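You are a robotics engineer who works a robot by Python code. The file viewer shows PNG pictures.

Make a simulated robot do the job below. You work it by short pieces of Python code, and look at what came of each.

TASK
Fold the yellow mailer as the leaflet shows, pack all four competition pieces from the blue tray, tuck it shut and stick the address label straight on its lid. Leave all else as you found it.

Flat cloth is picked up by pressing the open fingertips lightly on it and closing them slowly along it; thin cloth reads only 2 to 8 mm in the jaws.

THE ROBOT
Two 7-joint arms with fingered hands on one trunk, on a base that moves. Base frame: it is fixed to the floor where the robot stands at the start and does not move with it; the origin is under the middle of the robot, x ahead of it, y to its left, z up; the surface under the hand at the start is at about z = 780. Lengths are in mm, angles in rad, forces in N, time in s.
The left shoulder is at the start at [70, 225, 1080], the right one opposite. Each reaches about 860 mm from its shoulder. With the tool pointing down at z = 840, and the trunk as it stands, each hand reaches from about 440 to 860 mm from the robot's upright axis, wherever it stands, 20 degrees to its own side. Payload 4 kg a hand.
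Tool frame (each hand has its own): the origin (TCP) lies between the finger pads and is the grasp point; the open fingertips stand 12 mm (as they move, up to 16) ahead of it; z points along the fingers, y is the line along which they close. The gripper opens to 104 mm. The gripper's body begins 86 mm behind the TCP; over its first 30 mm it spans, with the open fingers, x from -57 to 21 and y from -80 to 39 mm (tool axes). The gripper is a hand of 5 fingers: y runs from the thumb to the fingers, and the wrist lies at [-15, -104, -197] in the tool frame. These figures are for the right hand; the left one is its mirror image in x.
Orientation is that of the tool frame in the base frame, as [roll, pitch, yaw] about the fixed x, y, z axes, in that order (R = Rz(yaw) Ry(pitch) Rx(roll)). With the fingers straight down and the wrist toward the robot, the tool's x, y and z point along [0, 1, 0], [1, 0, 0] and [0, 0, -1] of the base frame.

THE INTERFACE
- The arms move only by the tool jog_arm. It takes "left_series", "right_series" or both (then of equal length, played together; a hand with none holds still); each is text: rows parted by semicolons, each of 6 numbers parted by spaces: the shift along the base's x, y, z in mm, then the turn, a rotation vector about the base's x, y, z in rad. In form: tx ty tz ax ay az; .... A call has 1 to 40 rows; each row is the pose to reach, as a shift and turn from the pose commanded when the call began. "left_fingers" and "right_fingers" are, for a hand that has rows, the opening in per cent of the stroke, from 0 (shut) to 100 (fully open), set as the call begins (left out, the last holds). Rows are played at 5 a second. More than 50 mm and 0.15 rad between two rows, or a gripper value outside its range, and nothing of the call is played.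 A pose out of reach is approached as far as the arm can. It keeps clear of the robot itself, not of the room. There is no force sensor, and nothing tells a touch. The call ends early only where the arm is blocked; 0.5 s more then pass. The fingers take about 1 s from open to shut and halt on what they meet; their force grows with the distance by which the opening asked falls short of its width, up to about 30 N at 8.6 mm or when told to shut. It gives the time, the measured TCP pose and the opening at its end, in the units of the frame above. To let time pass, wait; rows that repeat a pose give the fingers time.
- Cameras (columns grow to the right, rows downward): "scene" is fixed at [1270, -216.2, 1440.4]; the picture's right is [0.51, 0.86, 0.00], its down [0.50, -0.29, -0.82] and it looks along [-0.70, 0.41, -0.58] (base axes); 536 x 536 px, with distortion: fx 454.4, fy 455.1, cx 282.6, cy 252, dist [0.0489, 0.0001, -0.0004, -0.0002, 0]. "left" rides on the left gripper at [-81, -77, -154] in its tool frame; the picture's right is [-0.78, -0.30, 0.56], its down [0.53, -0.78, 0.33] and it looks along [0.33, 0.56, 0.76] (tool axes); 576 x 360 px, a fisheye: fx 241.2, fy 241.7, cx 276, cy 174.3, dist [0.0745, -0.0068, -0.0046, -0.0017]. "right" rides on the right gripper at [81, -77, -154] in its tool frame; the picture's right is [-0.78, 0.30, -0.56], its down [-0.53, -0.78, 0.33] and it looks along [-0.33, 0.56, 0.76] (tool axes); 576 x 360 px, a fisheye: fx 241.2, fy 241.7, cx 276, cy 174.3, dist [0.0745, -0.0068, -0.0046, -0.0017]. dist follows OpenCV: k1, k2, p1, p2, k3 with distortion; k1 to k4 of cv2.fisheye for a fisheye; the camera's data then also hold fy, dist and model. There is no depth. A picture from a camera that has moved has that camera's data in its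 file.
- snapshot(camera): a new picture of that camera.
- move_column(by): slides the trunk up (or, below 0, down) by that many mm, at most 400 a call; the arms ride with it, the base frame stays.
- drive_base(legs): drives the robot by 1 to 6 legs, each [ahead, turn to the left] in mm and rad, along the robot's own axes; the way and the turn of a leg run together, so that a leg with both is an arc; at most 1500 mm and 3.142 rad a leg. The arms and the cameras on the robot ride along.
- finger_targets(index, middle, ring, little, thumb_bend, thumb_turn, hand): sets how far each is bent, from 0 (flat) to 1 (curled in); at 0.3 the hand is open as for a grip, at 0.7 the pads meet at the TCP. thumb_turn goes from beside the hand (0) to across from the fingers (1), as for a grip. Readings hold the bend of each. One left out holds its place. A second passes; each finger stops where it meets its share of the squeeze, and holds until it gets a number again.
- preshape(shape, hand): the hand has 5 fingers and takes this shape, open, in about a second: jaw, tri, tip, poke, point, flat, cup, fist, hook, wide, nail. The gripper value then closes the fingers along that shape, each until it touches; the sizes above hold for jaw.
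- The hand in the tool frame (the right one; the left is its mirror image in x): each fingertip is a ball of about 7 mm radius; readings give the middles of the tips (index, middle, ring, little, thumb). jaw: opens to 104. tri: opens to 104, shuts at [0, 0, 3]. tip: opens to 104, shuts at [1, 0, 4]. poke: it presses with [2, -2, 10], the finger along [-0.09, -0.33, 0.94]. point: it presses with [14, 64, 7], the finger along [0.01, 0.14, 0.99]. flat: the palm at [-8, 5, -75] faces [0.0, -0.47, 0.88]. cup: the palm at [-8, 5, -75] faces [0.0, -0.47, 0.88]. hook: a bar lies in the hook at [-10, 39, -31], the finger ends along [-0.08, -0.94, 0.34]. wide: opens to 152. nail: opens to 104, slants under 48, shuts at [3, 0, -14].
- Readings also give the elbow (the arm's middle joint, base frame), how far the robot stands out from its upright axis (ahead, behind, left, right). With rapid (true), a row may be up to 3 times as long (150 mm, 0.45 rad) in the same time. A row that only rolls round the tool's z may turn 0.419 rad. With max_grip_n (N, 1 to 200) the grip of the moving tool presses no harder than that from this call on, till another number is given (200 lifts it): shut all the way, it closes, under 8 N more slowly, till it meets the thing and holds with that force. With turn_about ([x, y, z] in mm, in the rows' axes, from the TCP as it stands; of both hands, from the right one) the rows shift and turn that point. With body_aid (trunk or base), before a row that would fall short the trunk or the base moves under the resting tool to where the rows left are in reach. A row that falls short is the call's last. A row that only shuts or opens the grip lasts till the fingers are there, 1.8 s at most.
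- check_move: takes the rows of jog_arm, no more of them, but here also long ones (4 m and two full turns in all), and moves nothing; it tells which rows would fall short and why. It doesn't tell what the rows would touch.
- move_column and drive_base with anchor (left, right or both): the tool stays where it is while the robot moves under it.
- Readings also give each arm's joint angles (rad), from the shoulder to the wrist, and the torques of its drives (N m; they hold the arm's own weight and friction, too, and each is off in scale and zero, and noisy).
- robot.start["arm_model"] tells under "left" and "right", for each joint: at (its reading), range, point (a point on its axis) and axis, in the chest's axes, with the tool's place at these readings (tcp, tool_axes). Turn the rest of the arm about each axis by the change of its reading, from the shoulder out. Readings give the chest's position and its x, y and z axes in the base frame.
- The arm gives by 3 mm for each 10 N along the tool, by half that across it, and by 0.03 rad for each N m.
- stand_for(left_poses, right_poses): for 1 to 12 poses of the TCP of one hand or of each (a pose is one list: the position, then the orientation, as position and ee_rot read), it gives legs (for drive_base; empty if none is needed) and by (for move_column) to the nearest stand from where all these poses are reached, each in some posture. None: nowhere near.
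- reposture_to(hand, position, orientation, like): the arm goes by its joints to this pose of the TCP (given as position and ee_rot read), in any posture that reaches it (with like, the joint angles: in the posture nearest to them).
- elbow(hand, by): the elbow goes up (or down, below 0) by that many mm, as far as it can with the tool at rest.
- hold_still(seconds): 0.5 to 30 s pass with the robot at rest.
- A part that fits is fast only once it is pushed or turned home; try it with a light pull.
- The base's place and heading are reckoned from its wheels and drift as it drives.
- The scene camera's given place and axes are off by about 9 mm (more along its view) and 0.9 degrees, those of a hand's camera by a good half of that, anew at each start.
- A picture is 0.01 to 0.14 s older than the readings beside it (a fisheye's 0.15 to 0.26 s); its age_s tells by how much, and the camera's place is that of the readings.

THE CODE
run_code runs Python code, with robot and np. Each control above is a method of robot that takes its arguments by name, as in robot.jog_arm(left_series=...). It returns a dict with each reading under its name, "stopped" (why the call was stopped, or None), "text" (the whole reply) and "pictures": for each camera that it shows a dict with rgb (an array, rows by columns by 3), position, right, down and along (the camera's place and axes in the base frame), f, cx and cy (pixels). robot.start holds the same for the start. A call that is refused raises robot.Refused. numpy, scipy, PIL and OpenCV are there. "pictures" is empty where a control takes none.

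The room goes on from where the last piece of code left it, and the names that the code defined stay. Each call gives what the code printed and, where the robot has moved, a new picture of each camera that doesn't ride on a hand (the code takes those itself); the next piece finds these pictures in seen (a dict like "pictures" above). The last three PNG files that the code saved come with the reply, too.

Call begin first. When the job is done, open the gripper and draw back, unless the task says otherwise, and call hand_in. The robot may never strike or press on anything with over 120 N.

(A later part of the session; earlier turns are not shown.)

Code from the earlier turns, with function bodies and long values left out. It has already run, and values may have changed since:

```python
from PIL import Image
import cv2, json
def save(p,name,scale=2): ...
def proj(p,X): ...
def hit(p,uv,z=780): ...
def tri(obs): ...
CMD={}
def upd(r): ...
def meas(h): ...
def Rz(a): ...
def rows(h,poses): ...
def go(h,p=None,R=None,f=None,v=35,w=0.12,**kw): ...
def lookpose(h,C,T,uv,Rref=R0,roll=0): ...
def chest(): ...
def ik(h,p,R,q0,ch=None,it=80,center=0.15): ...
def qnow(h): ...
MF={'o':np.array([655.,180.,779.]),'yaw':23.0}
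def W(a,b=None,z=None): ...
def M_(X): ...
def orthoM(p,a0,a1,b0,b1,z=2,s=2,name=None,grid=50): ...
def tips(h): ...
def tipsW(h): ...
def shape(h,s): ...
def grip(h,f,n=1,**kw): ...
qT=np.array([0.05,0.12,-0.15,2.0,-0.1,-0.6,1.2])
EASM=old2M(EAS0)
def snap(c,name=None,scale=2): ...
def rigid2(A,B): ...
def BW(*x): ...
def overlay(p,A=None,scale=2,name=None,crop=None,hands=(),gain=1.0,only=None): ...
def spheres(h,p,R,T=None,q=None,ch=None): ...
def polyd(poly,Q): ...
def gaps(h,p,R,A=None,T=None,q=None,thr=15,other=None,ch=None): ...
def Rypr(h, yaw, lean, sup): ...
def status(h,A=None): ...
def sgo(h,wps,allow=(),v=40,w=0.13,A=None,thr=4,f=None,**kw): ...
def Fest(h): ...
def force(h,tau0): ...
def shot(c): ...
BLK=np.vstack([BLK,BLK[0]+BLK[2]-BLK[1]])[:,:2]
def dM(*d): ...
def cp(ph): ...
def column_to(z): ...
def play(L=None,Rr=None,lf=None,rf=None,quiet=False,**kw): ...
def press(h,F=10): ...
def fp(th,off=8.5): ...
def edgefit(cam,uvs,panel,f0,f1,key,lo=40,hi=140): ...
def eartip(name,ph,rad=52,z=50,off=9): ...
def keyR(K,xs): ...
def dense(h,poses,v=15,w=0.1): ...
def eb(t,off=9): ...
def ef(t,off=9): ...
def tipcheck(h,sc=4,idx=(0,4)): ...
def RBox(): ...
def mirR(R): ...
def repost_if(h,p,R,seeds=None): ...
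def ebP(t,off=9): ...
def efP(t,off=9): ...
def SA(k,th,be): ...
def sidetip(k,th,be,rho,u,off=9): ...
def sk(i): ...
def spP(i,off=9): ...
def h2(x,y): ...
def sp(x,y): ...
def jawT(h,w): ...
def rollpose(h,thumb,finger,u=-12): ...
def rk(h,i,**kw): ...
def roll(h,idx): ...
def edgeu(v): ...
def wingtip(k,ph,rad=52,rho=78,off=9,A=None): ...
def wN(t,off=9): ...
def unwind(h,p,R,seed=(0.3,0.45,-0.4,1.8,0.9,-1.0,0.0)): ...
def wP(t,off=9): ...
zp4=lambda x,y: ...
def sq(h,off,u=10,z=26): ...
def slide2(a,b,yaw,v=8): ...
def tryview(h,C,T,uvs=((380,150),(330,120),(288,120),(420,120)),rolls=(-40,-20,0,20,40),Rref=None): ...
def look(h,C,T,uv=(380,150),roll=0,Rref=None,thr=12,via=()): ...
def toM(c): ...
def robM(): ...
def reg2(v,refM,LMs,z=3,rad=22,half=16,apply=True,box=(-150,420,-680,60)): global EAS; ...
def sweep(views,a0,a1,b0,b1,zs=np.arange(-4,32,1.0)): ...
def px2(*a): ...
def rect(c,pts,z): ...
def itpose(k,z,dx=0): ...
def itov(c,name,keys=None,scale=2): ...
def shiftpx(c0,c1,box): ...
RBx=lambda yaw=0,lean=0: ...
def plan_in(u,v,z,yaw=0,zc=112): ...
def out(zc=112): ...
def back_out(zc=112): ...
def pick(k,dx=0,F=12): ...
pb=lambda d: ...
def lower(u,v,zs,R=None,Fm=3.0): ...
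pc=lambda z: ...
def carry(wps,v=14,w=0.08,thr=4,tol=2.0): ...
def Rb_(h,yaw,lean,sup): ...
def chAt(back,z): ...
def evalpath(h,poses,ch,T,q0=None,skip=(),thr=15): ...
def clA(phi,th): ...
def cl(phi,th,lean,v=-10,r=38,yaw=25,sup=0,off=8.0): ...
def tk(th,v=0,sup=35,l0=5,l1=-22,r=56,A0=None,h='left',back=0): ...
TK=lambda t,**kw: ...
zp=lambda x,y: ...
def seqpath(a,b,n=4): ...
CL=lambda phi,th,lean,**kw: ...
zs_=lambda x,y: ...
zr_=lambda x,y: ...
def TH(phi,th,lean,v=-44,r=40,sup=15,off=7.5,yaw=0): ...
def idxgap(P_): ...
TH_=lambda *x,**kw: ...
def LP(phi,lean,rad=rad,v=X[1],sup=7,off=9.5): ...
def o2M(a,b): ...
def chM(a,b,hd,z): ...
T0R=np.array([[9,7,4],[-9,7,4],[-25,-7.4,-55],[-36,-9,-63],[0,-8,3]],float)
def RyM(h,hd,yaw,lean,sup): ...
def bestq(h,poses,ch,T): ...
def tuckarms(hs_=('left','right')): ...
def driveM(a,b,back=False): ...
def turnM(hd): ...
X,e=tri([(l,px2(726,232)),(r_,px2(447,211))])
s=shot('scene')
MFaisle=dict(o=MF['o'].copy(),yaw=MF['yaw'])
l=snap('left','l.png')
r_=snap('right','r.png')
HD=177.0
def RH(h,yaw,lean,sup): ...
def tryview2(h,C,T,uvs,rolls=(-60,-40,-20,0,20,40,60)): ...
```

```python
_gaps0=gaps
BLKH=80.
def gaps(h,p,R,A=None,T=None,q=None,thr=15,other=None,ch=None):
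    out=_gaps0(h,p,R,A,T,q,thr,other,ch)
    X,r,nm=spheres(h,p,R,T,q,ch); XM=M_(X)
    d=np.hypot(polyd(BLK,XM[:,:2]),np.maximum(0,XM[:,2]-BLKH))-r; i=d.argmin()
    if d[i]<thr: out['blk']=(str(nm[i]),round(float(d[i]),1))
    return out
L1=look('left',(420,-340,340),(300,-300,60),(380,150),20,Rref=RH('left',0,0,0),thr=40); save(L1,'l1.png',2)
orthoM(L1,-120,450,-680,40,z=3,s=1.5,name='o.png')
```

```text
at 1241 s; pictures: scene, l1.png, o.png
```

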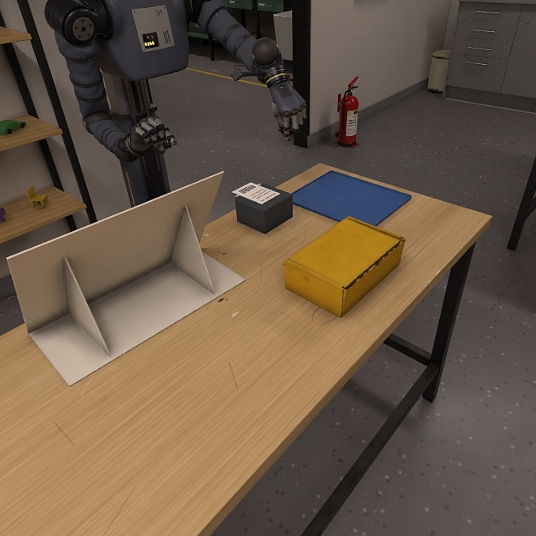

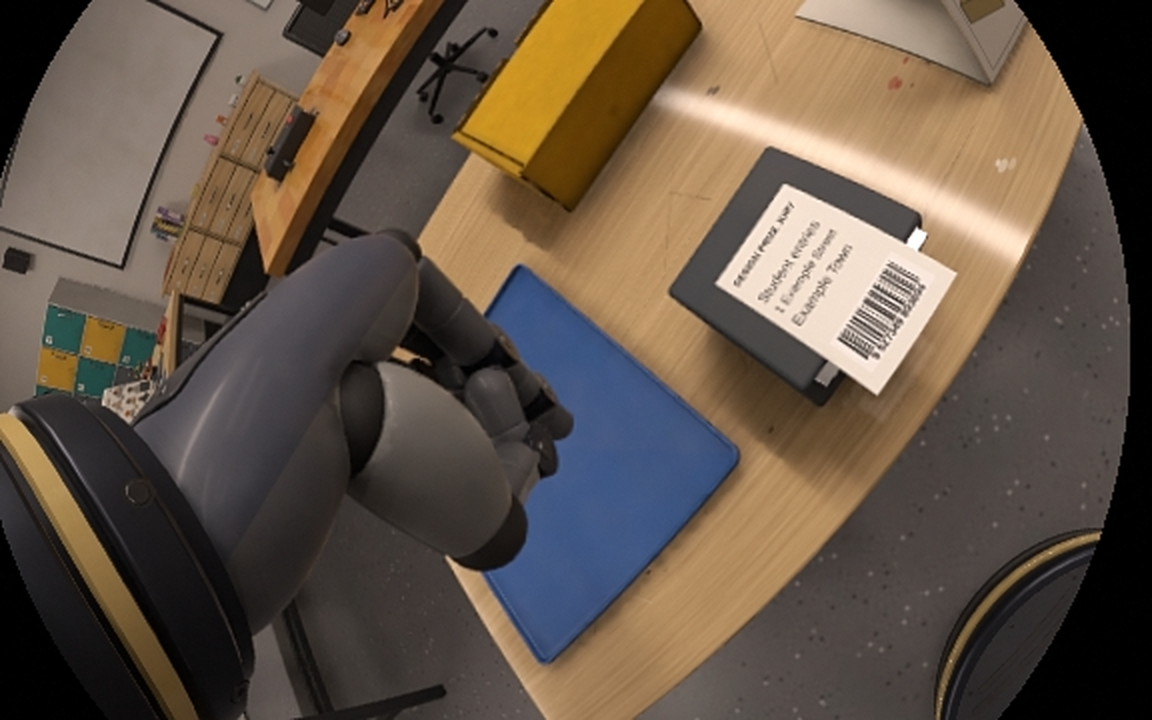

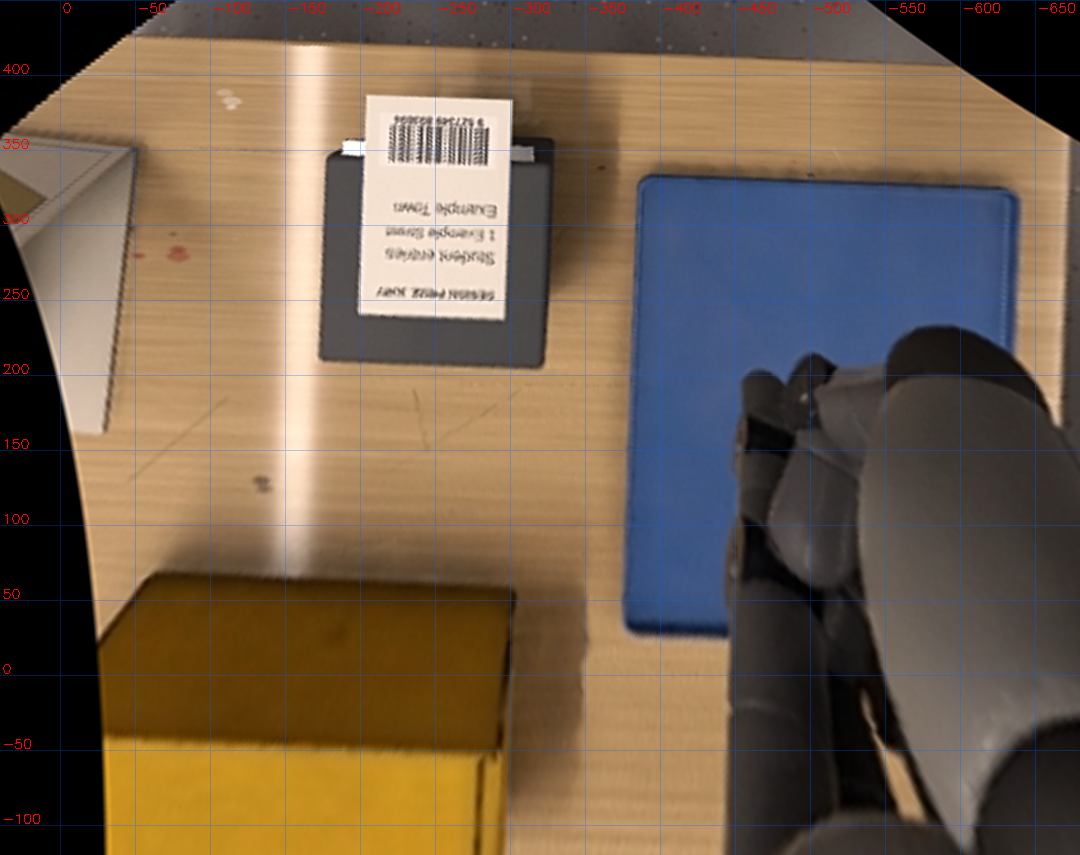

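```python
At=np.array([(25,-354),(328,-377),(309,-630),(169,-12),(356,-40),M_(BW(79,-122,0))[:2],M_(BW(79,122,0))[:2]],float)
Bo=np.array([(28,-375),(334,-386),(324,-639),(162,-29),(351,-50),(57,-303),(68,-58)],float)
th,t,e=rigid2(At,Bo); print(th,t,e.round(1))
MF['o']=W(t[0],t[1],0); MF['yaw']+=th; EAS=W(EASM); print(robM()); HD=176.5
L2=look('left',(520,-400,200),(350,-255,80),(370,140),40,Rref=RH('left',0,0,0),thr=25); save(L2,'l2.png',2)
tryview2('left',(560,-330,95),(370,-255,80),[(340,110),(380,150),(400,200),(430,150)],rolls=(0,20,40,60,80))
```

```text
2.0285322445820726 [ -7.78 -21.42] [1.9 0.9 1.3 1.6 2.  0.2 2.3]
[ 945.72 -417.3   176.04]
(np.float64(0.57), (430, 150), 60, array([ 394., -344.,  172.]), {})
(np.float64(0.55), (380, 150), 80, array([ 393., -299.,  165.]), {})
(np.float64(0.55), (430, 150), 80, array([ 405., -312.,  192.]), {})
(np.float64(0.54), (340, 110), 60, array([ 379., -342.,  124.]), {})
(np.float64(0.54), (340, 110), 80, array([ 384., -324.,  148.]), {})
at 1243 s; pictures: scene, l2.png
```

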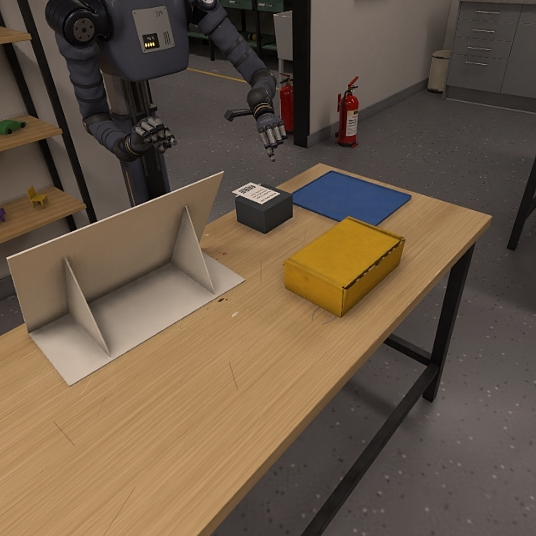

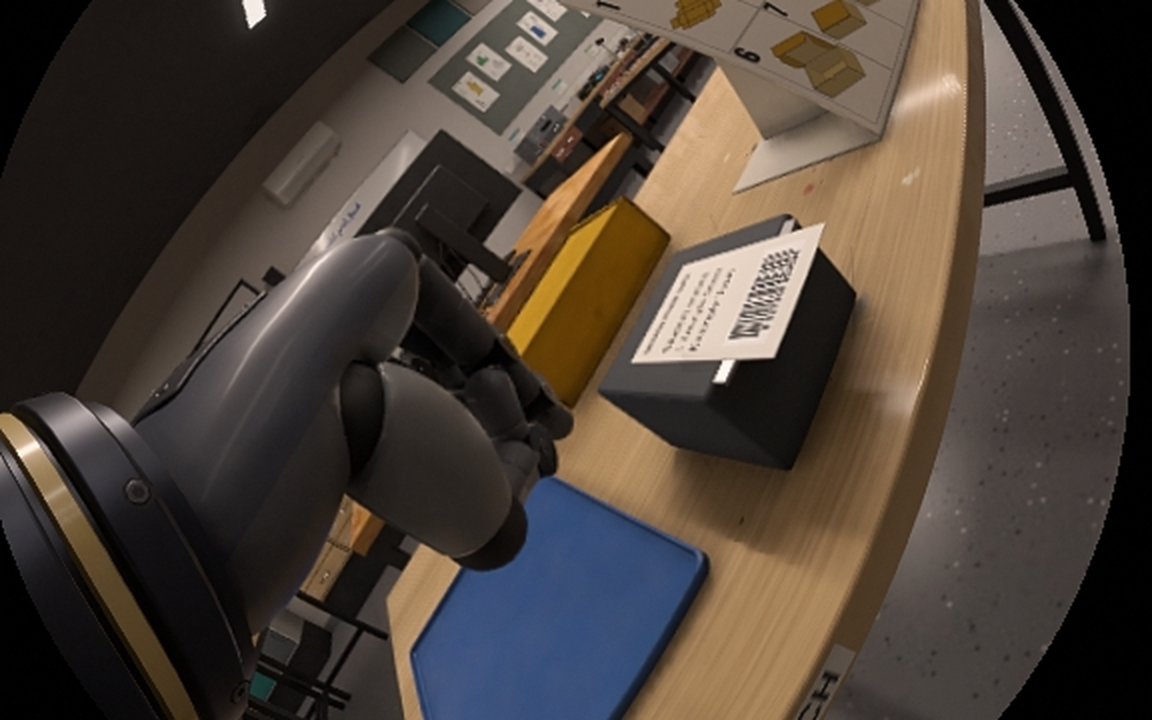

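```python
L3=look('left',(560,-330,110),(370,-255,80),(380,150),80,Rref=RH('left',0,0,0),thr=25); save(L3,'l3.png',2)
obs={'topL':[(716,285),(632,361)],'topR':[(784,183),(683,266)],'botR':[(957,273),(826,224)],'botL':[(877,395),(774,357)],'barL':[(824,387),(723,383)],'blkfarL':[(670,292),(600,388)]}
LC={}
for k,v in obs.items():
    X,e=tri([(c_,px2(*p)) for c_,p in zip((L1,L2),v)]); LC[k]=M_(X); print(k,LC[k].round(1),e)
Image.fromarray(L3['rgb']).crop((290,60,480,240)).resize((1140,1080),Image.LANCZOS).save('z.png')
```

```text
topL [ 276.4 -293.9   76.6] [array([0., 0.]), array([-0., -0.])]
topR [ 279.9 -217.8   75.8] [array([-0.6,  0.4]), array([ 0.4, -0.5])]
botR [ 393.6 -225.8   74.5] [array([-0.9,  0.3]), array([ 0.6, -0.9])]
botL [ 388.8 -302.    75.8] [array([-0.5,  0.2]), array([ 0.4, -0.5])]
barL [ 363.2 -312.8   75.1] [array([-0.2,  0.1]), array([ 0.2, -0.2])]
blkfarL [ 250.  -311.2   75. ] [array([ 0.2, -0.1]), array([-0.2,  0.1])]
at 1246 s; pictures: scene, l3.png, z.png
```

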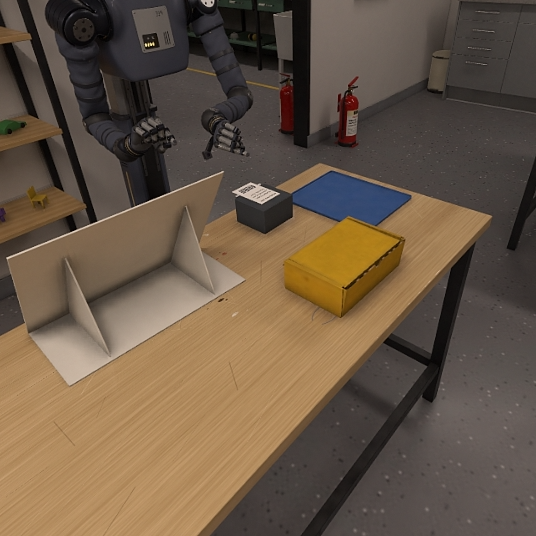

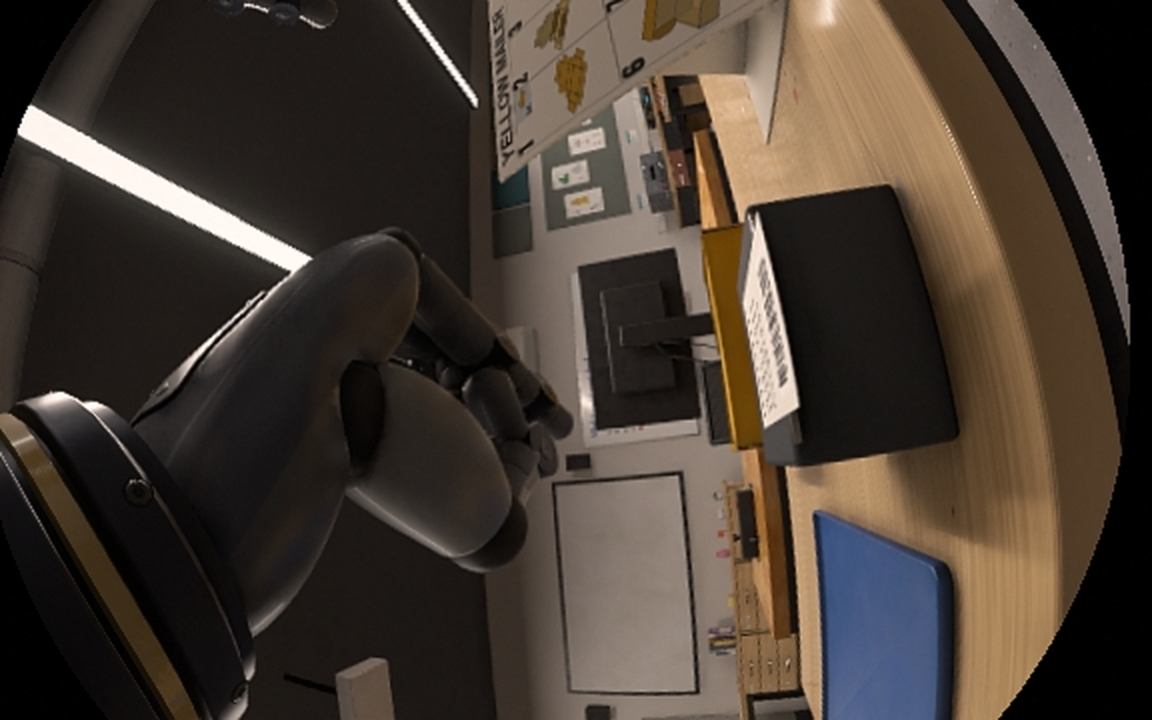

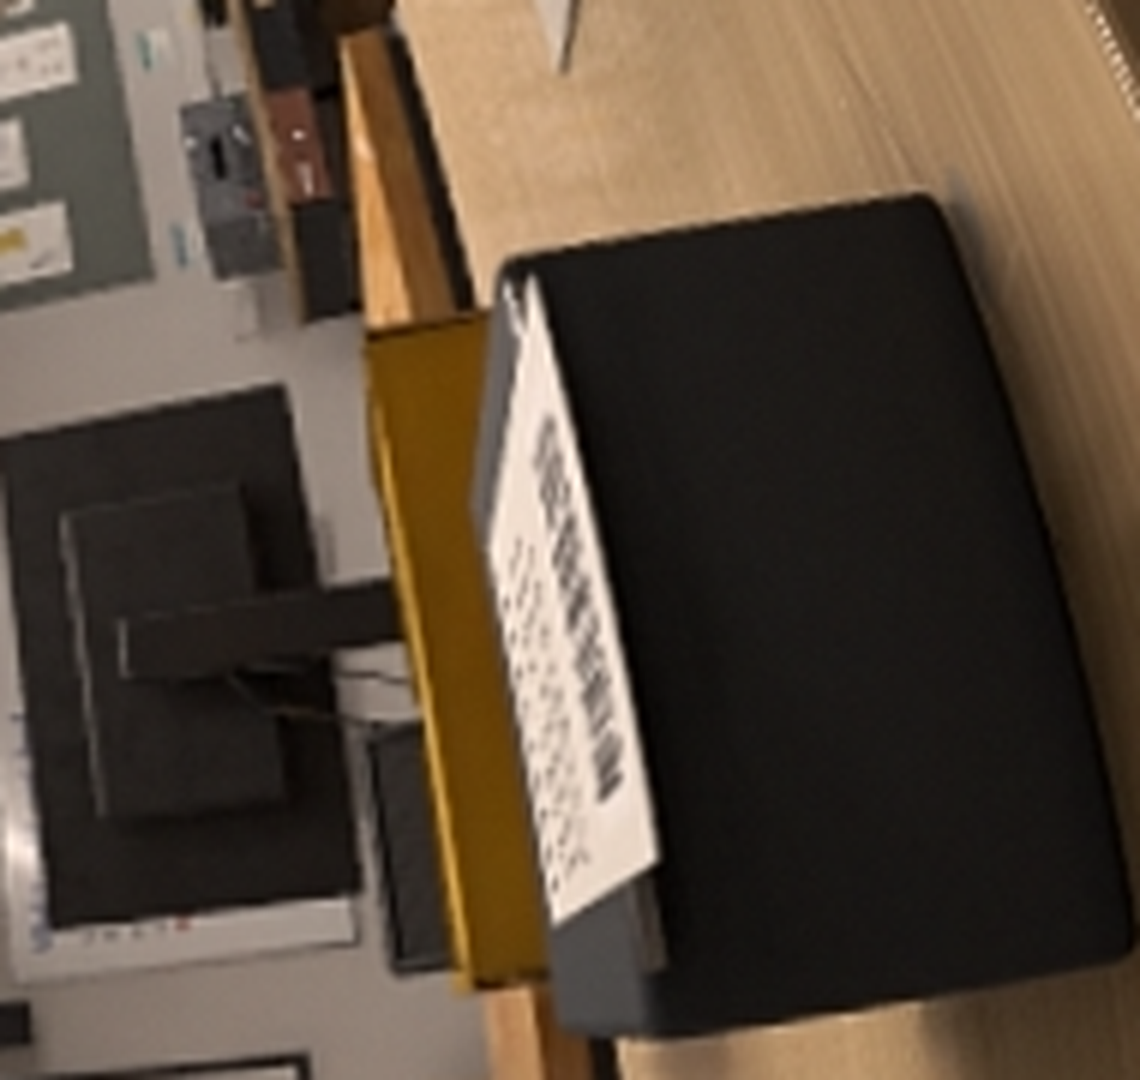

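```python
z3=lambda x,y:(290+x/6-0.5,60+y/6-0.5)
for k,p3 in {'topL':(555,922),'topR':(490,550),'botR':(533,278),'botL':(660,860)}.items():
    X,e=tri([(L1,px2(*obs[k][0])),(L2,px2(*obs[k][1])),(L3,z3(*p3))]); LC[k]=M_(X); print(k,LC[k].round(1),e)
LE=(LC['botL']+LC['botR'])/2; ld=LE-(LC['topL']+LC['topR'])/2; print(LE,ld,np.linalg.norm(ld)); ld[2]=0; ld/=np.linalg.norm(ld)
HD=float(np.degrees(np.arctan2(-ld[1],-ld[0]))); print(HD); BLKH=75.
tryview2('left',(420,-470,140),(380,-264,75),[(340,110),(380,150),(400,200),(430,150)],rolls=(-20,0,20,40,60))
Rl=RH('right',0,90,0); LP_=lambda d,dz=0: W(*(LE+ld*d+[0,0,dz]))
r=bestq('right',[(LP_(60),Rl),(LP_(-10.5),Rl),(LP_(20,60),Rl)],chest(),T0R); print(r[:3],r[3])
print(robot.check_move(right_series=rows('right',[(LP_(70,90),Rl),(LP_(50),Rl),(LP_(-10.5),Rl)]))['text'][:300])
```

```text
topL [ 276.3 -293.4   76.6] [array([ 0.2, -0.4]), array([ 0.1, -0.3]), array([0.2, 0.8])]
topR [ 280.4 -217.8   76.5] [array([-0.4,  0.2]), array([ 0.3, -0.9]), array([0.4, 0.4])]
botR [ 394.1 -226.3   75.9] [array([-0.6,  0.4]), array([ 0.1, -1.7]), array([1.1, 0.5])]
botL [ 388.9 -301.8   76.1] [array([-0.3,  0. ]), array([ 0.3, -1. ]), array([0.5, 0.8])]
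[ 391.5  -264.04   76.04] [113.17  -8.44  -0.49] 113.4891197382812
175.7337418424286
(np.float64(0.76), (430, 150), 0, array([ 328., -375.,   12.]), {'table': ('f02', 5.0)})
(np.float64(0.75), (400, 200), -20, array([ 350., -351.,   18.]), {'table': ('f30', -9.5), 'blk': ('f02', 24.9)})
(np.float64(0.73), (430, 150), 20, array([ 300., -372.,   41.]), {})
(np.float64(0.72), (430, 150), 40, array([ 284., -363.,   77.]), {})
(np.float64(0.72), (430, 150), 60, array([ 281., -352.,  115.]), {})
(np.float64(0.0), np.float64(0.45), {'blk': ('t2', 13.3)}) [array([ 0.29,  0.36, -1.26,  1.14, -1.94, -1.56,  2.41]), array([ 0.45,  0.26, -1.3 ,  0.89, -1.85, -1.53,  2.53]), array([ 0.39,  0.43, -1.26,  1.33, -1.84, -1.44,  2.3 ])]
every row is in reach
right fingertips at the last pose, as now bent (base frame): [[170.0, 384.0, 856.0], [125.0, 358.0, 852.0], [122.0, 341.0, 849.0], [119.0, 327.0, 847.0], [127.0, 375.0, 853.0]]
at 1246 s; pictures: scene
```

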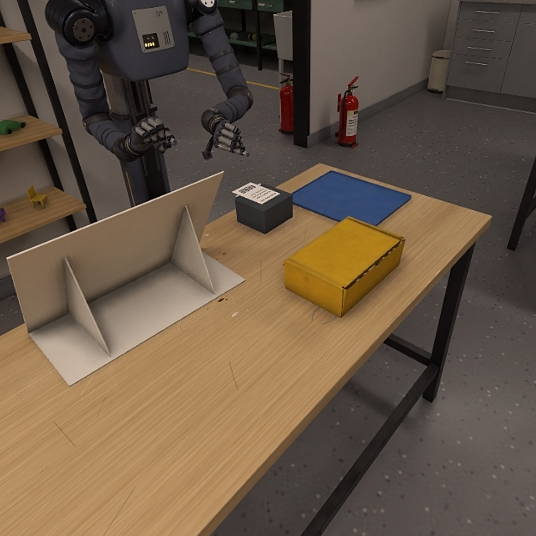

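```python
pl_,Rl_=lookpose('left',W(400,-500,135),W(380,-264,75),(390,170),Rref=RH('left',0,0,0),roll=50)
print(M_(pl_))
sgo('left',[(CMD['left'][0]+dM(0,-90,40),CMD['left'][1]),(pl_+[0,0,60],Rl_)],thr=20)
shape('right','tri'); grip('right',25,2)
column_to(1190)
go('left',pl_,Rl_,quiet=True)
sgo('right',[(LP_(70,80),Rl),(LP_(55,0),Rl),(LP_(22),Rl)],thr=10,v=20)
robot.hold_still(seconds=0.5)
status('right'); print(M_(tipsW('right')).round(1).tolist())
def labov(c,name,Q=None,crop=None,scale=2,h='right',gain=1.0):
    im=np.ascontiguousarray(np.array(Image.fromarray(np.clip(c['rgb']*gain,0,255).astype(np.uint8)).resize((c['rgb'].shape[1]*scale,c['rgb'].shape[0]*scale),Image.LANCZOS)))
    if Q is not None:
        for i in range(len(Q)):
            uv=proj(c,np.linspace(Q[i],Q[(i+1)%len(Q)],6)); cv2.polylines(im,[((uv+0.5)*scale*8-4).astype(np.int32)],False,(0,200,0),1,cv2.LINE_AA,3)
    if h:
      for t in tipsW(h)[[0,1,4]]:
        uv=(proj(c,t)[0]+0.5)*scale-0.5; cv2.circle(im,tuple(int(x) for x in uv),3,(255,0,0),-1)
    if crop: im=im[crop[1]*scale:crop[3]*scale,crop[0]*scale:crop[2]*scale]
    Image.fromarray(im).save(name)
LQ=W(np.array([LC[k] for k in ('topL','topR','botR','botL')]))
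l=snap('left'); labov(l,'l.png',LQ); c=snap('right'); labov(c,'c.png',LQ)
```

```text
[ 298.59 -352.92   91.47]
left t 1250.1 pos [214.5 494.2 932.8] err [-0.03  0.26  2.03] rot err [-0.004, -0.001, -0.006] w 0.2 elb [-151.5, 711.0, 1119.1]
column [-418.9, 324.9, 1189.6] None [array([-0.9,  1.3,  0.7]), array([-1. , -1.2,  2. ])]
right t 1260.1 pos [135.9 371.4 853.9] err [-2.02 -0.34 -1.44] rot err [-0.001, 0.002, 0.001] w 27.0 elb [-242.4, 87.3, 865.6]
right tipB [432.6 -80.7  95. ] thumbB [433.9 -72.8  53.3] q [ 0.04  0.2  -0.62  1.33  0.7   1.09 -0.61] elb [ 870. -134.   86.] {}
[[410.6, -273.6, 95.0], [412.3, -256.7, 94.4], [471.7, -245.7, 67.6], [478.5, -233.8, 67.3], [412.6, -265.9, 53.3]]
at 1261 s; pictures: scene, l.png, c.png
```

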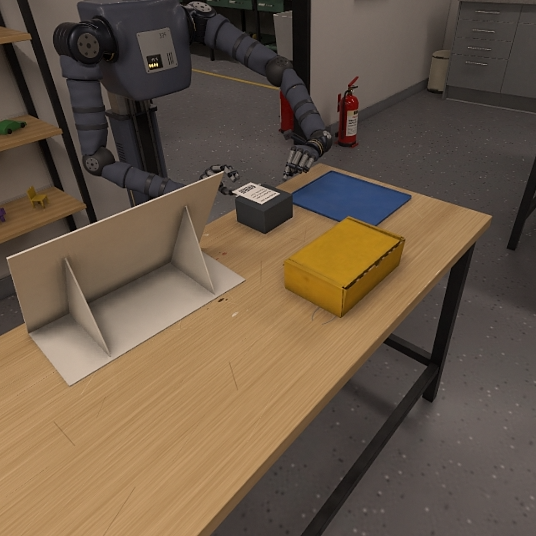

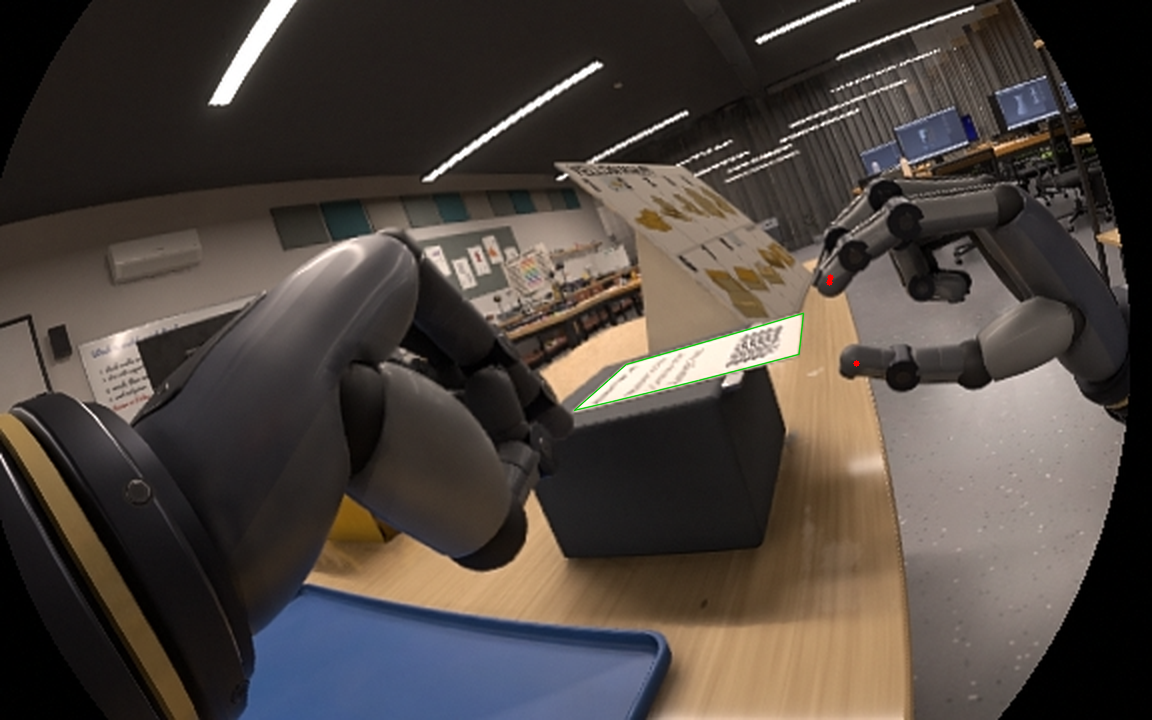

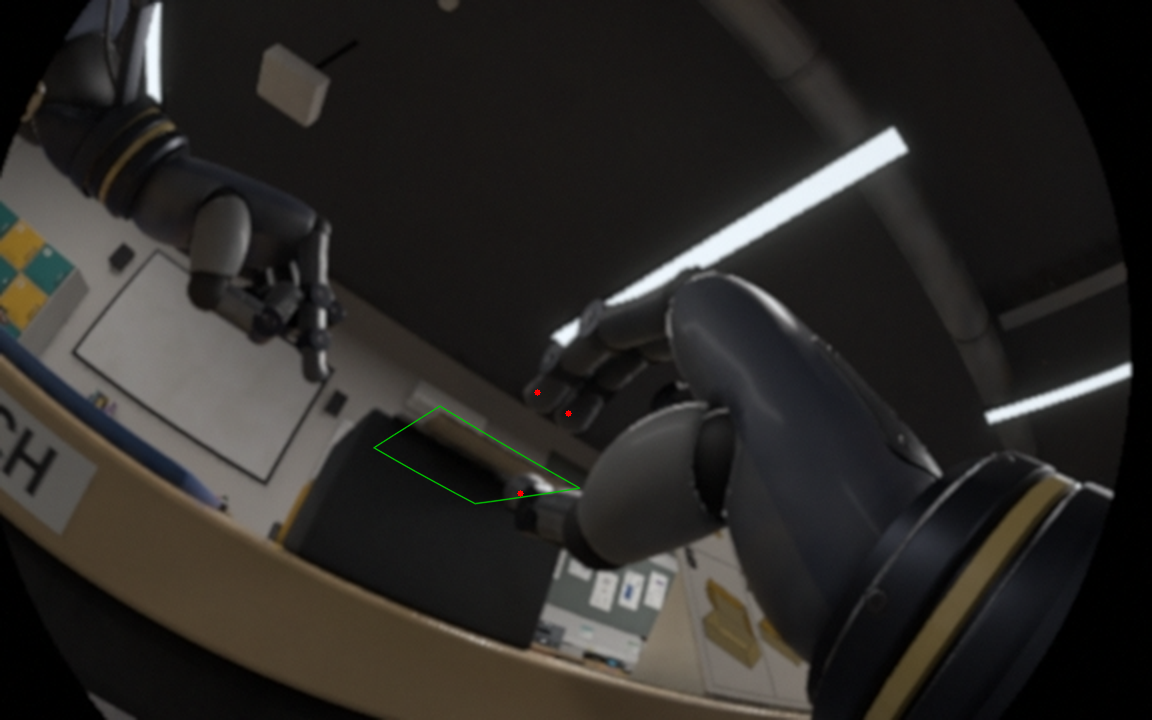

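```python
go('right',LP_(-11.5,3),v=5)
robot.hold_still(seconds=0.5)
print(M_(tipsW('right'))[[0,1,4]].round(1).tolist())
l=snap('left'); labov(l,'l.png',LQ,crop=(270,80,530,240),scale=5)
```

```text
right t 1262.7 pos [169.8 381.2 859.3] err [-0.25 -0.01  0.96] rot err [-0.0, 0.001, -0.001] w 27.0 elb [-215.2, 99.6, 867.6]
[[375.5, -270.8, 100.4], [377.2, -253.9, 99.8], [377.4, -263.0, 58.7]]
at 1263 s; pictures: scene, l.png
```

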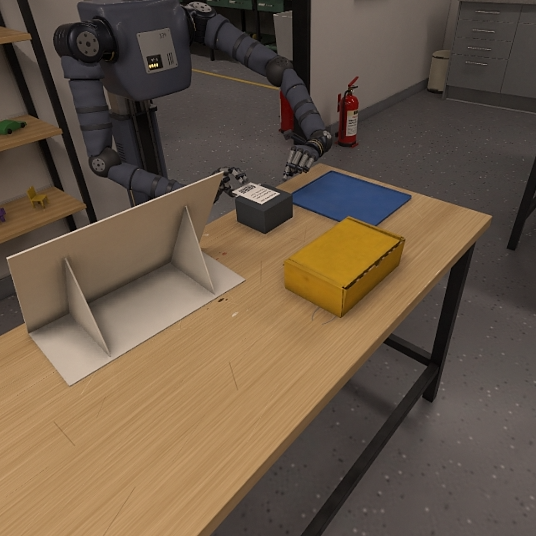

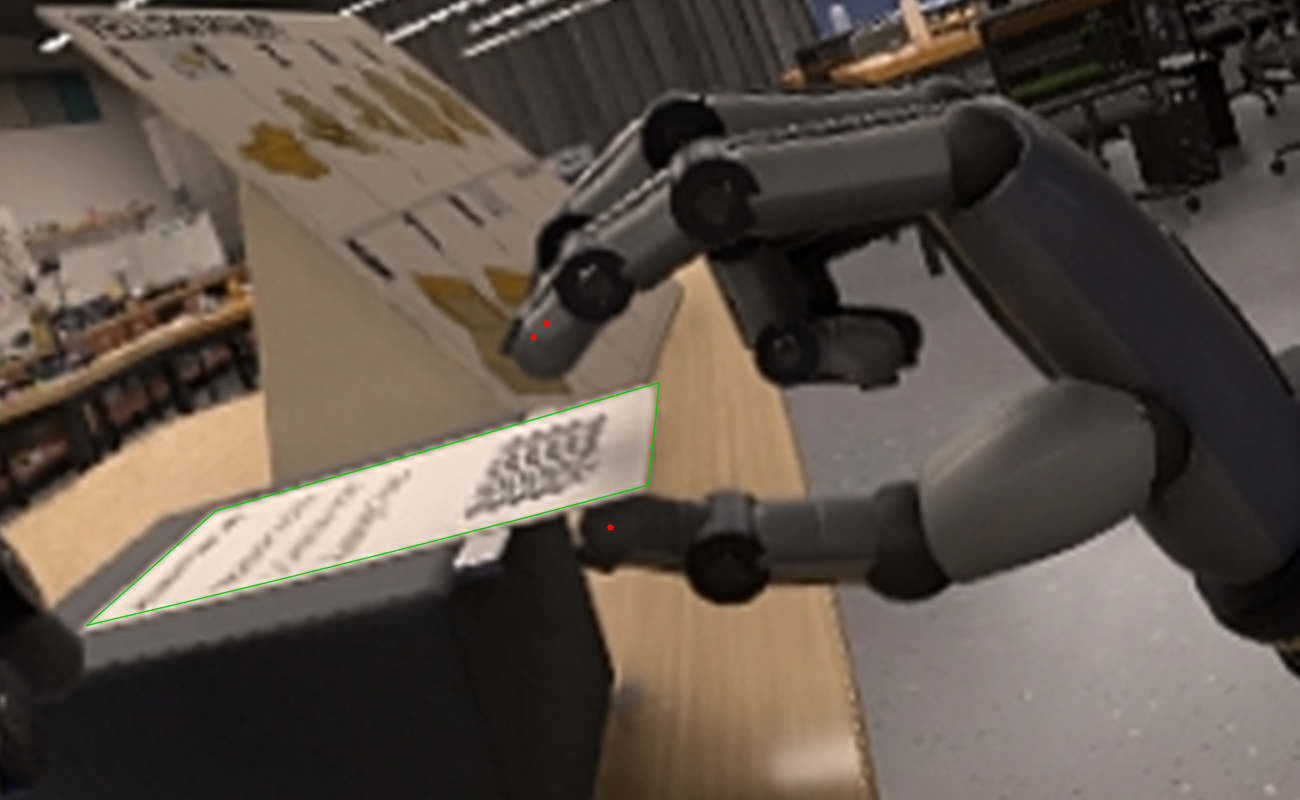

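```python
go('right',LP_(-11.5,0.5),v=2,quiet=True)
grip('right',10,2,max_grip_n=20)
r=grip('right',0,1); r=grip('right',0,4); print(r['right_width'],tips('right')[[0,1,4]].round(1).tolist(),M_(tipsW('right'))[[0,1,4]].round(1).tolist())
l=snap('left'); labov(l,'l.png',LQ,crop=(270,80,530,240),scale=5)
```

```text
0.0 [[8.5, 4.2, 4.0], [-5.9, 4.5, 3.3], [0.7, -3.7, 2.5]] [[376.8, -270.5, 80.5], [378.6, -256.2, 80.8], [378.9, -262.8, 72.6]]
at 1268 s; pictures: scene, l.png
```

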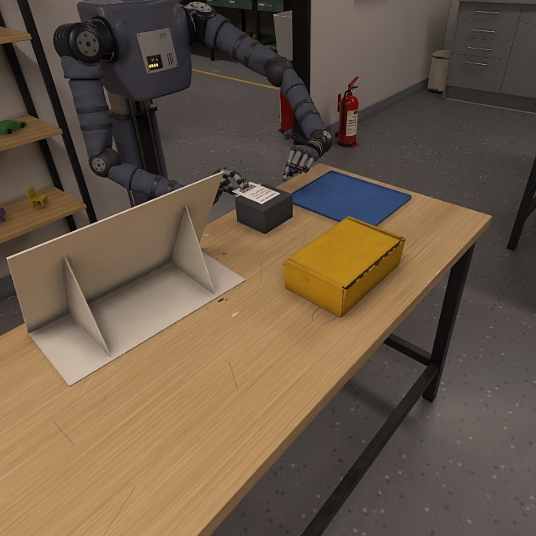

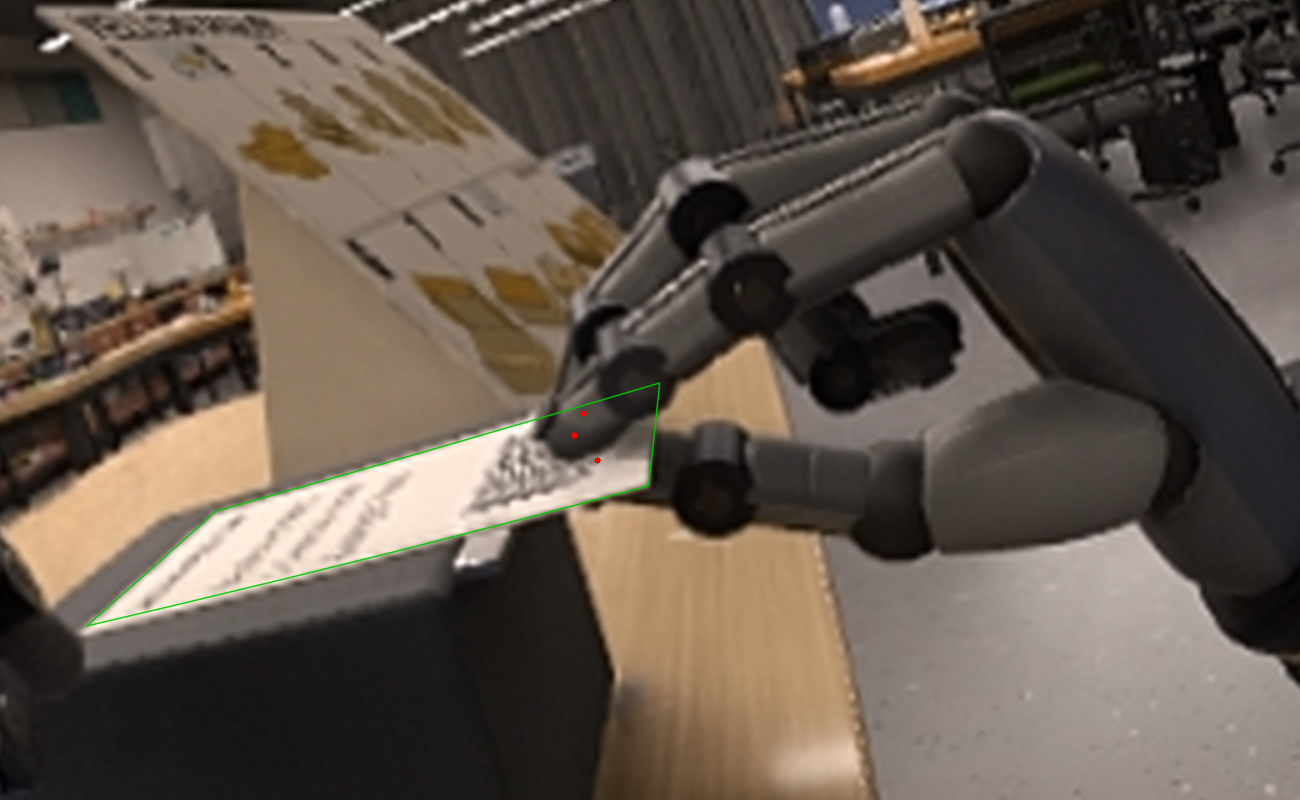

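```python
t0=Fest('right')[1]
go('right',LP_(-6,4),v=1.5,quiet=True); print(force('right',t0).round(1))
go('right',LP_(0.5,9),v=1.5,quiet=True); print(force('right',t0).round(1),tips('right')[[0,1,4]].round(1).tolist())
robot.hold_still(seconds=0.5)
l=snap('left'); labov(l,'l.png',LQ,crop=(270,80,530,240),scale=5)
c=snap('right'); labov(c,'c.png',LQ,gain=2)
```

```text
[-0.3 -0.1 -0.2]
[-3.8 -1.2  0.2] [[8.5, 4.2, 4.0], [-5.9, 4.5, 3.3], [0.7, -3.7, 2.5]]
at 1271 s; pictures: scene, l.png, c.png
```

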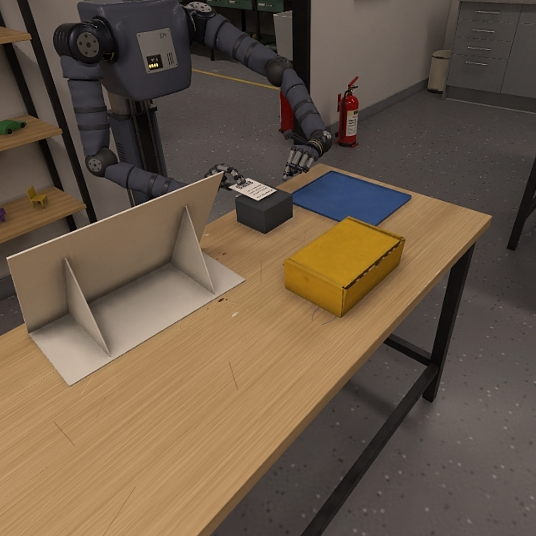

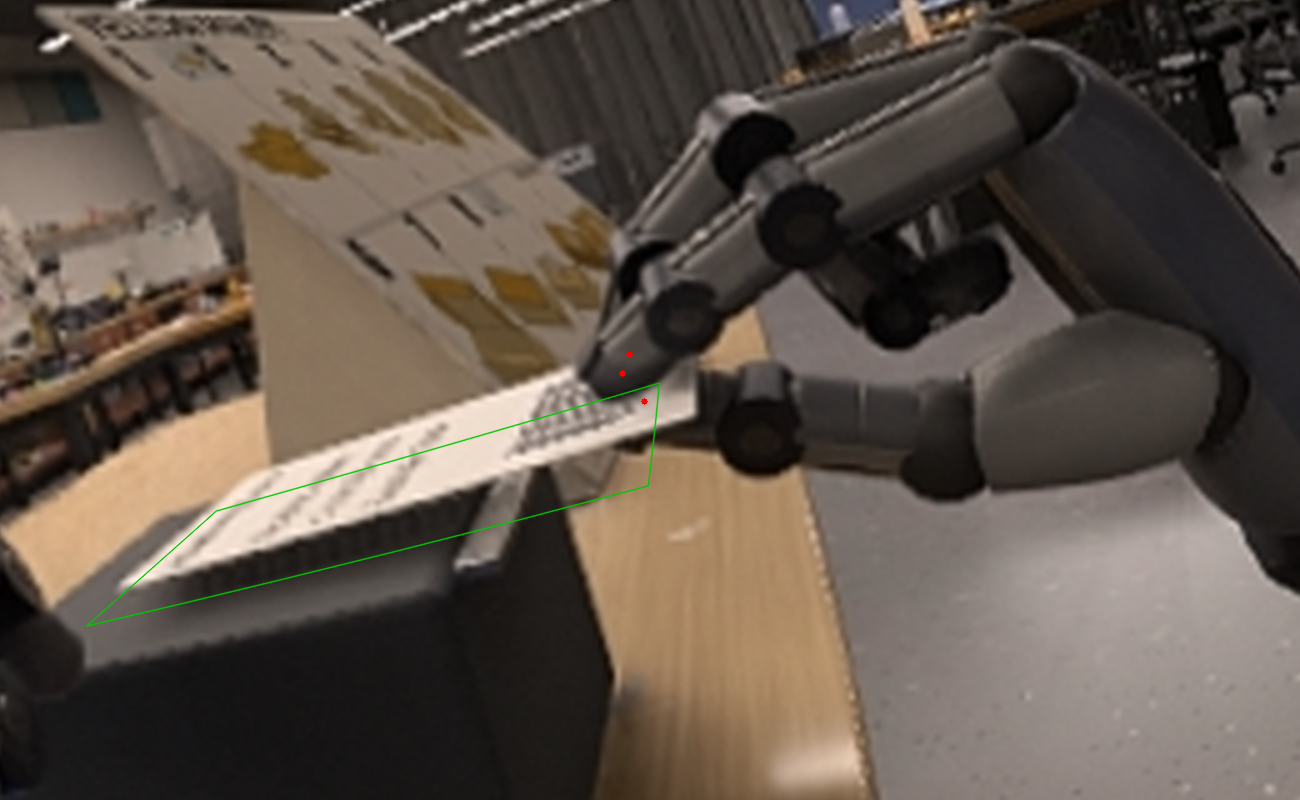

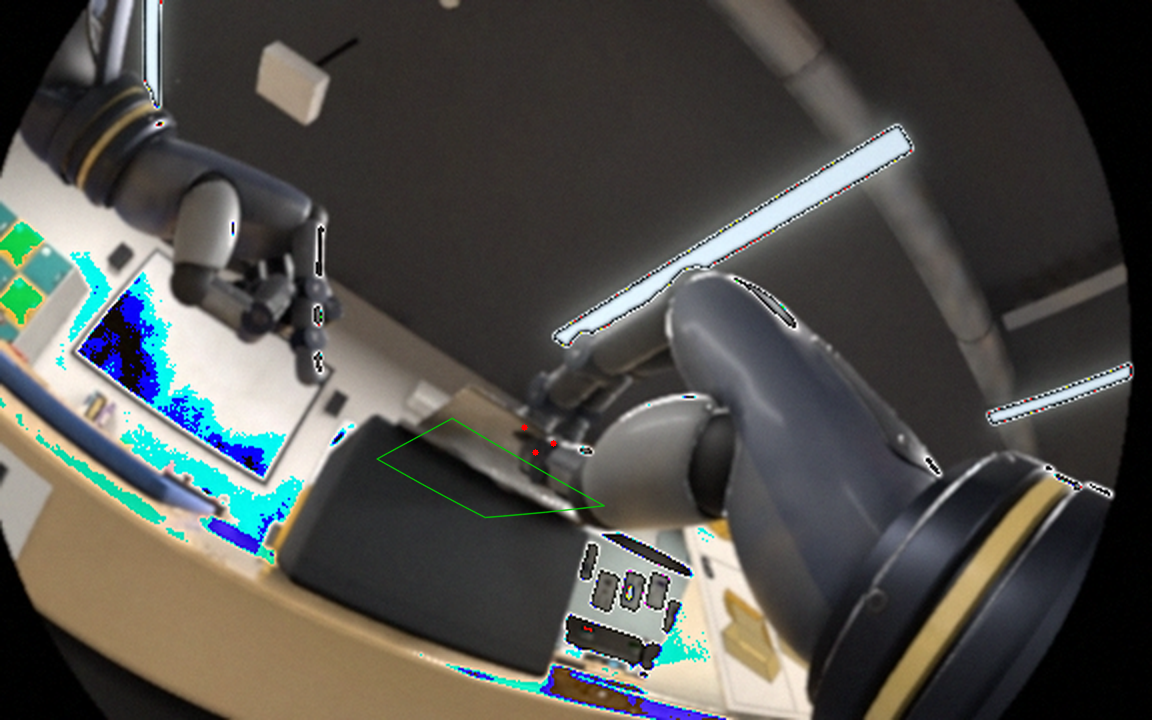

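```python
go('right',LP_(-8,28),v=4,quiet=True); upd(robot.hold_still(seconds=1))
la=snap('left'); ca=snap('right')
p,R=CMD['right']
play(Rr=[(p+[0,0,10],R),(p,R),(p+dM(12,0,0),R),(p,R),(p+dM(0,12,0),R),(p,R),(p,R)],quiet=True)
upd(robot.hold_still(seconds=30)); lb=snap('left'); cb=snap('right'); print(tips('right')[[0,1,4]].round(1).tolist())
upd(robot.hold_still(seconds=30)); lc=snap('left'); cc_=snap('right'); print(tips('right')[[0,1,4]].round(1).tolist())
cr=(270,100,450,210)
Image.fromarray(np.vstack([np.array(Image.fromarray(x['rgb']).crop(cr).resize((720,440),Image.LANCZOS)) for x in (la,lb,lc)])).save('z.png')
Image.fromarray(np.hstack([np.array(Image.fromarray(np.clip(x['rgb']*1.8,0,255).astype(np.uint8)).crop((180,170,320,290)).resize((560,480),Image.LANCZOS)) for x in (ca,cc_)])).save('z2.png')
```

```text
[[9.1, 6.4, 4.3], [-8.4, 5.0, 4.4], [0.5, -3.9, 2.9]]
[[8.7, 5.7, 4.6], [-6.4, 5.0, 2.7], [1.0, -5.3, 3.4]]
at 1335 s; pictures: scene, z.png, z2.png
```

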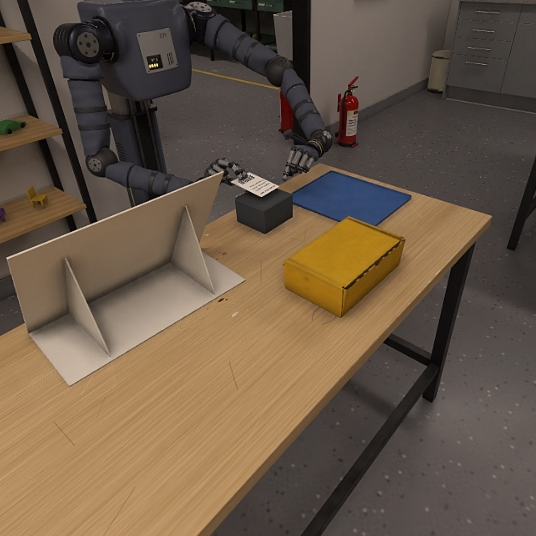

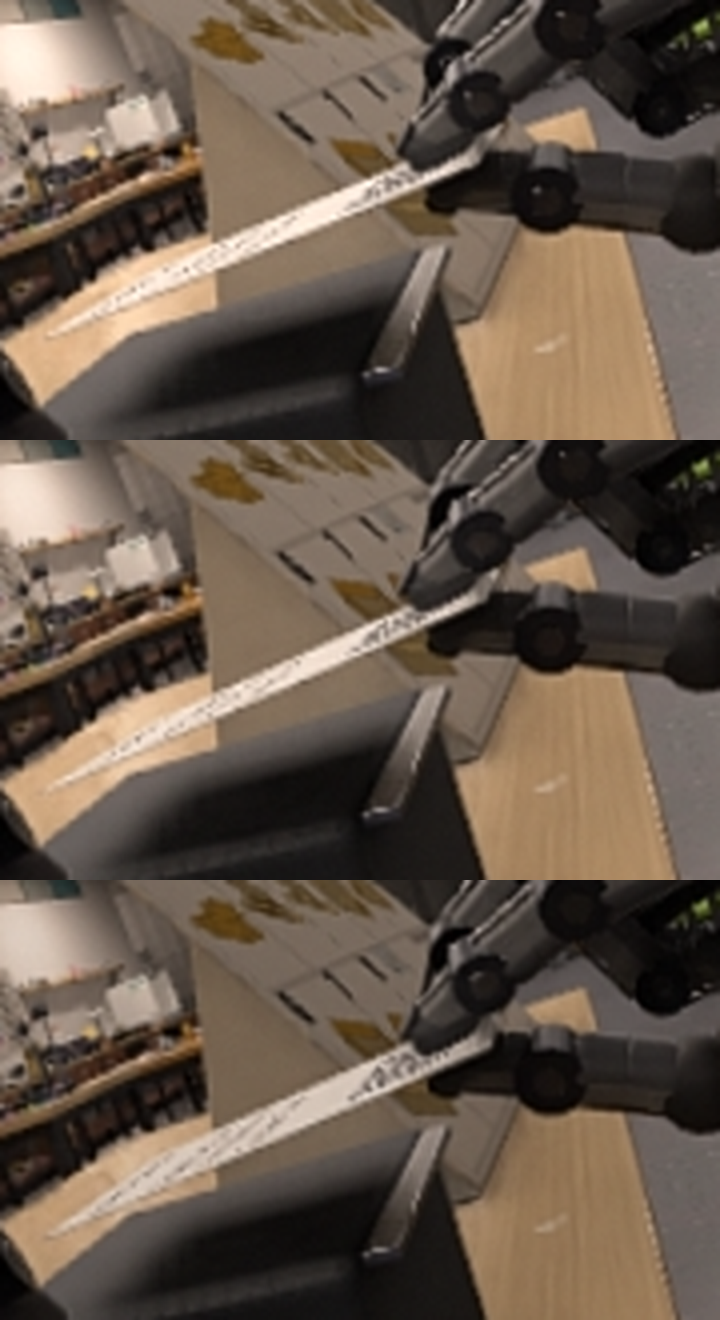

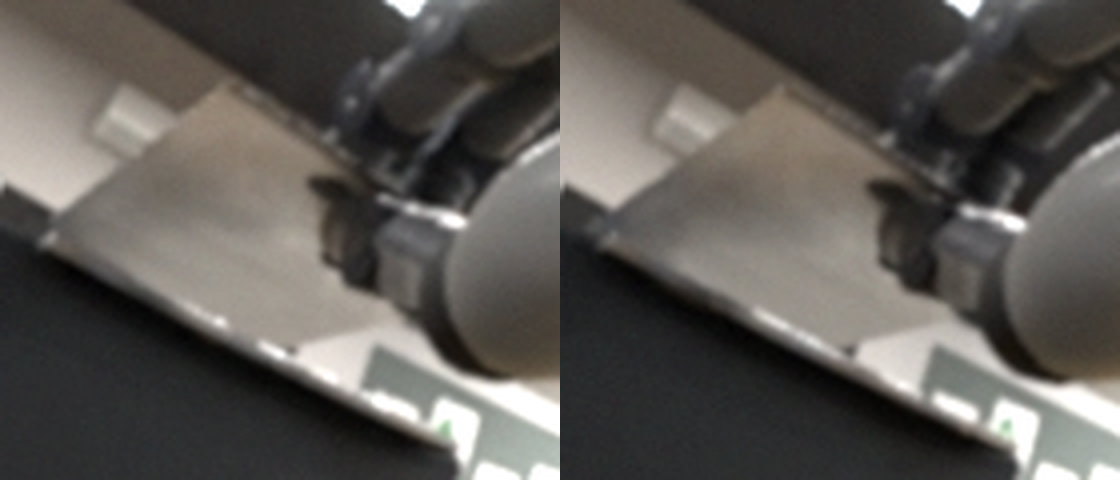

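```python
import inspect
print(MF, MFaisle, HD)
print(robM())
print(CMD)
print(qT)
```

```text
{'o': array([618.57, 269.29, 779.3 ]), 'yaw': np.float64(200.69229882584753)} {'o': array([594.11, 206.34, 779.3 ]), 'yaw': np.float64(197.66376658126546)} 175.7337418424286
[ 945.72 -417.3   176.04]
{'left': (array([214.53, 493.94, 870.77]), array([[ 0.82,  0.48,  0.32],
       [ 0.53, -0.41, -0.74],
       [-0.23,  0.77, -0.59]])), 'right': (array([166.69, 380.22, 883.34]), array([[-0.28,  0.  ,  0.96],
       [ 0.96,  0.  ,  0.28],
       [ 0.  ,  1.  , -0.  ]]))}
[ 0.05  0.12 -0.15  2.   -0.1  -0.6   1.2 ]
at 1335 s; pictures: none, as the robot has not moved
```

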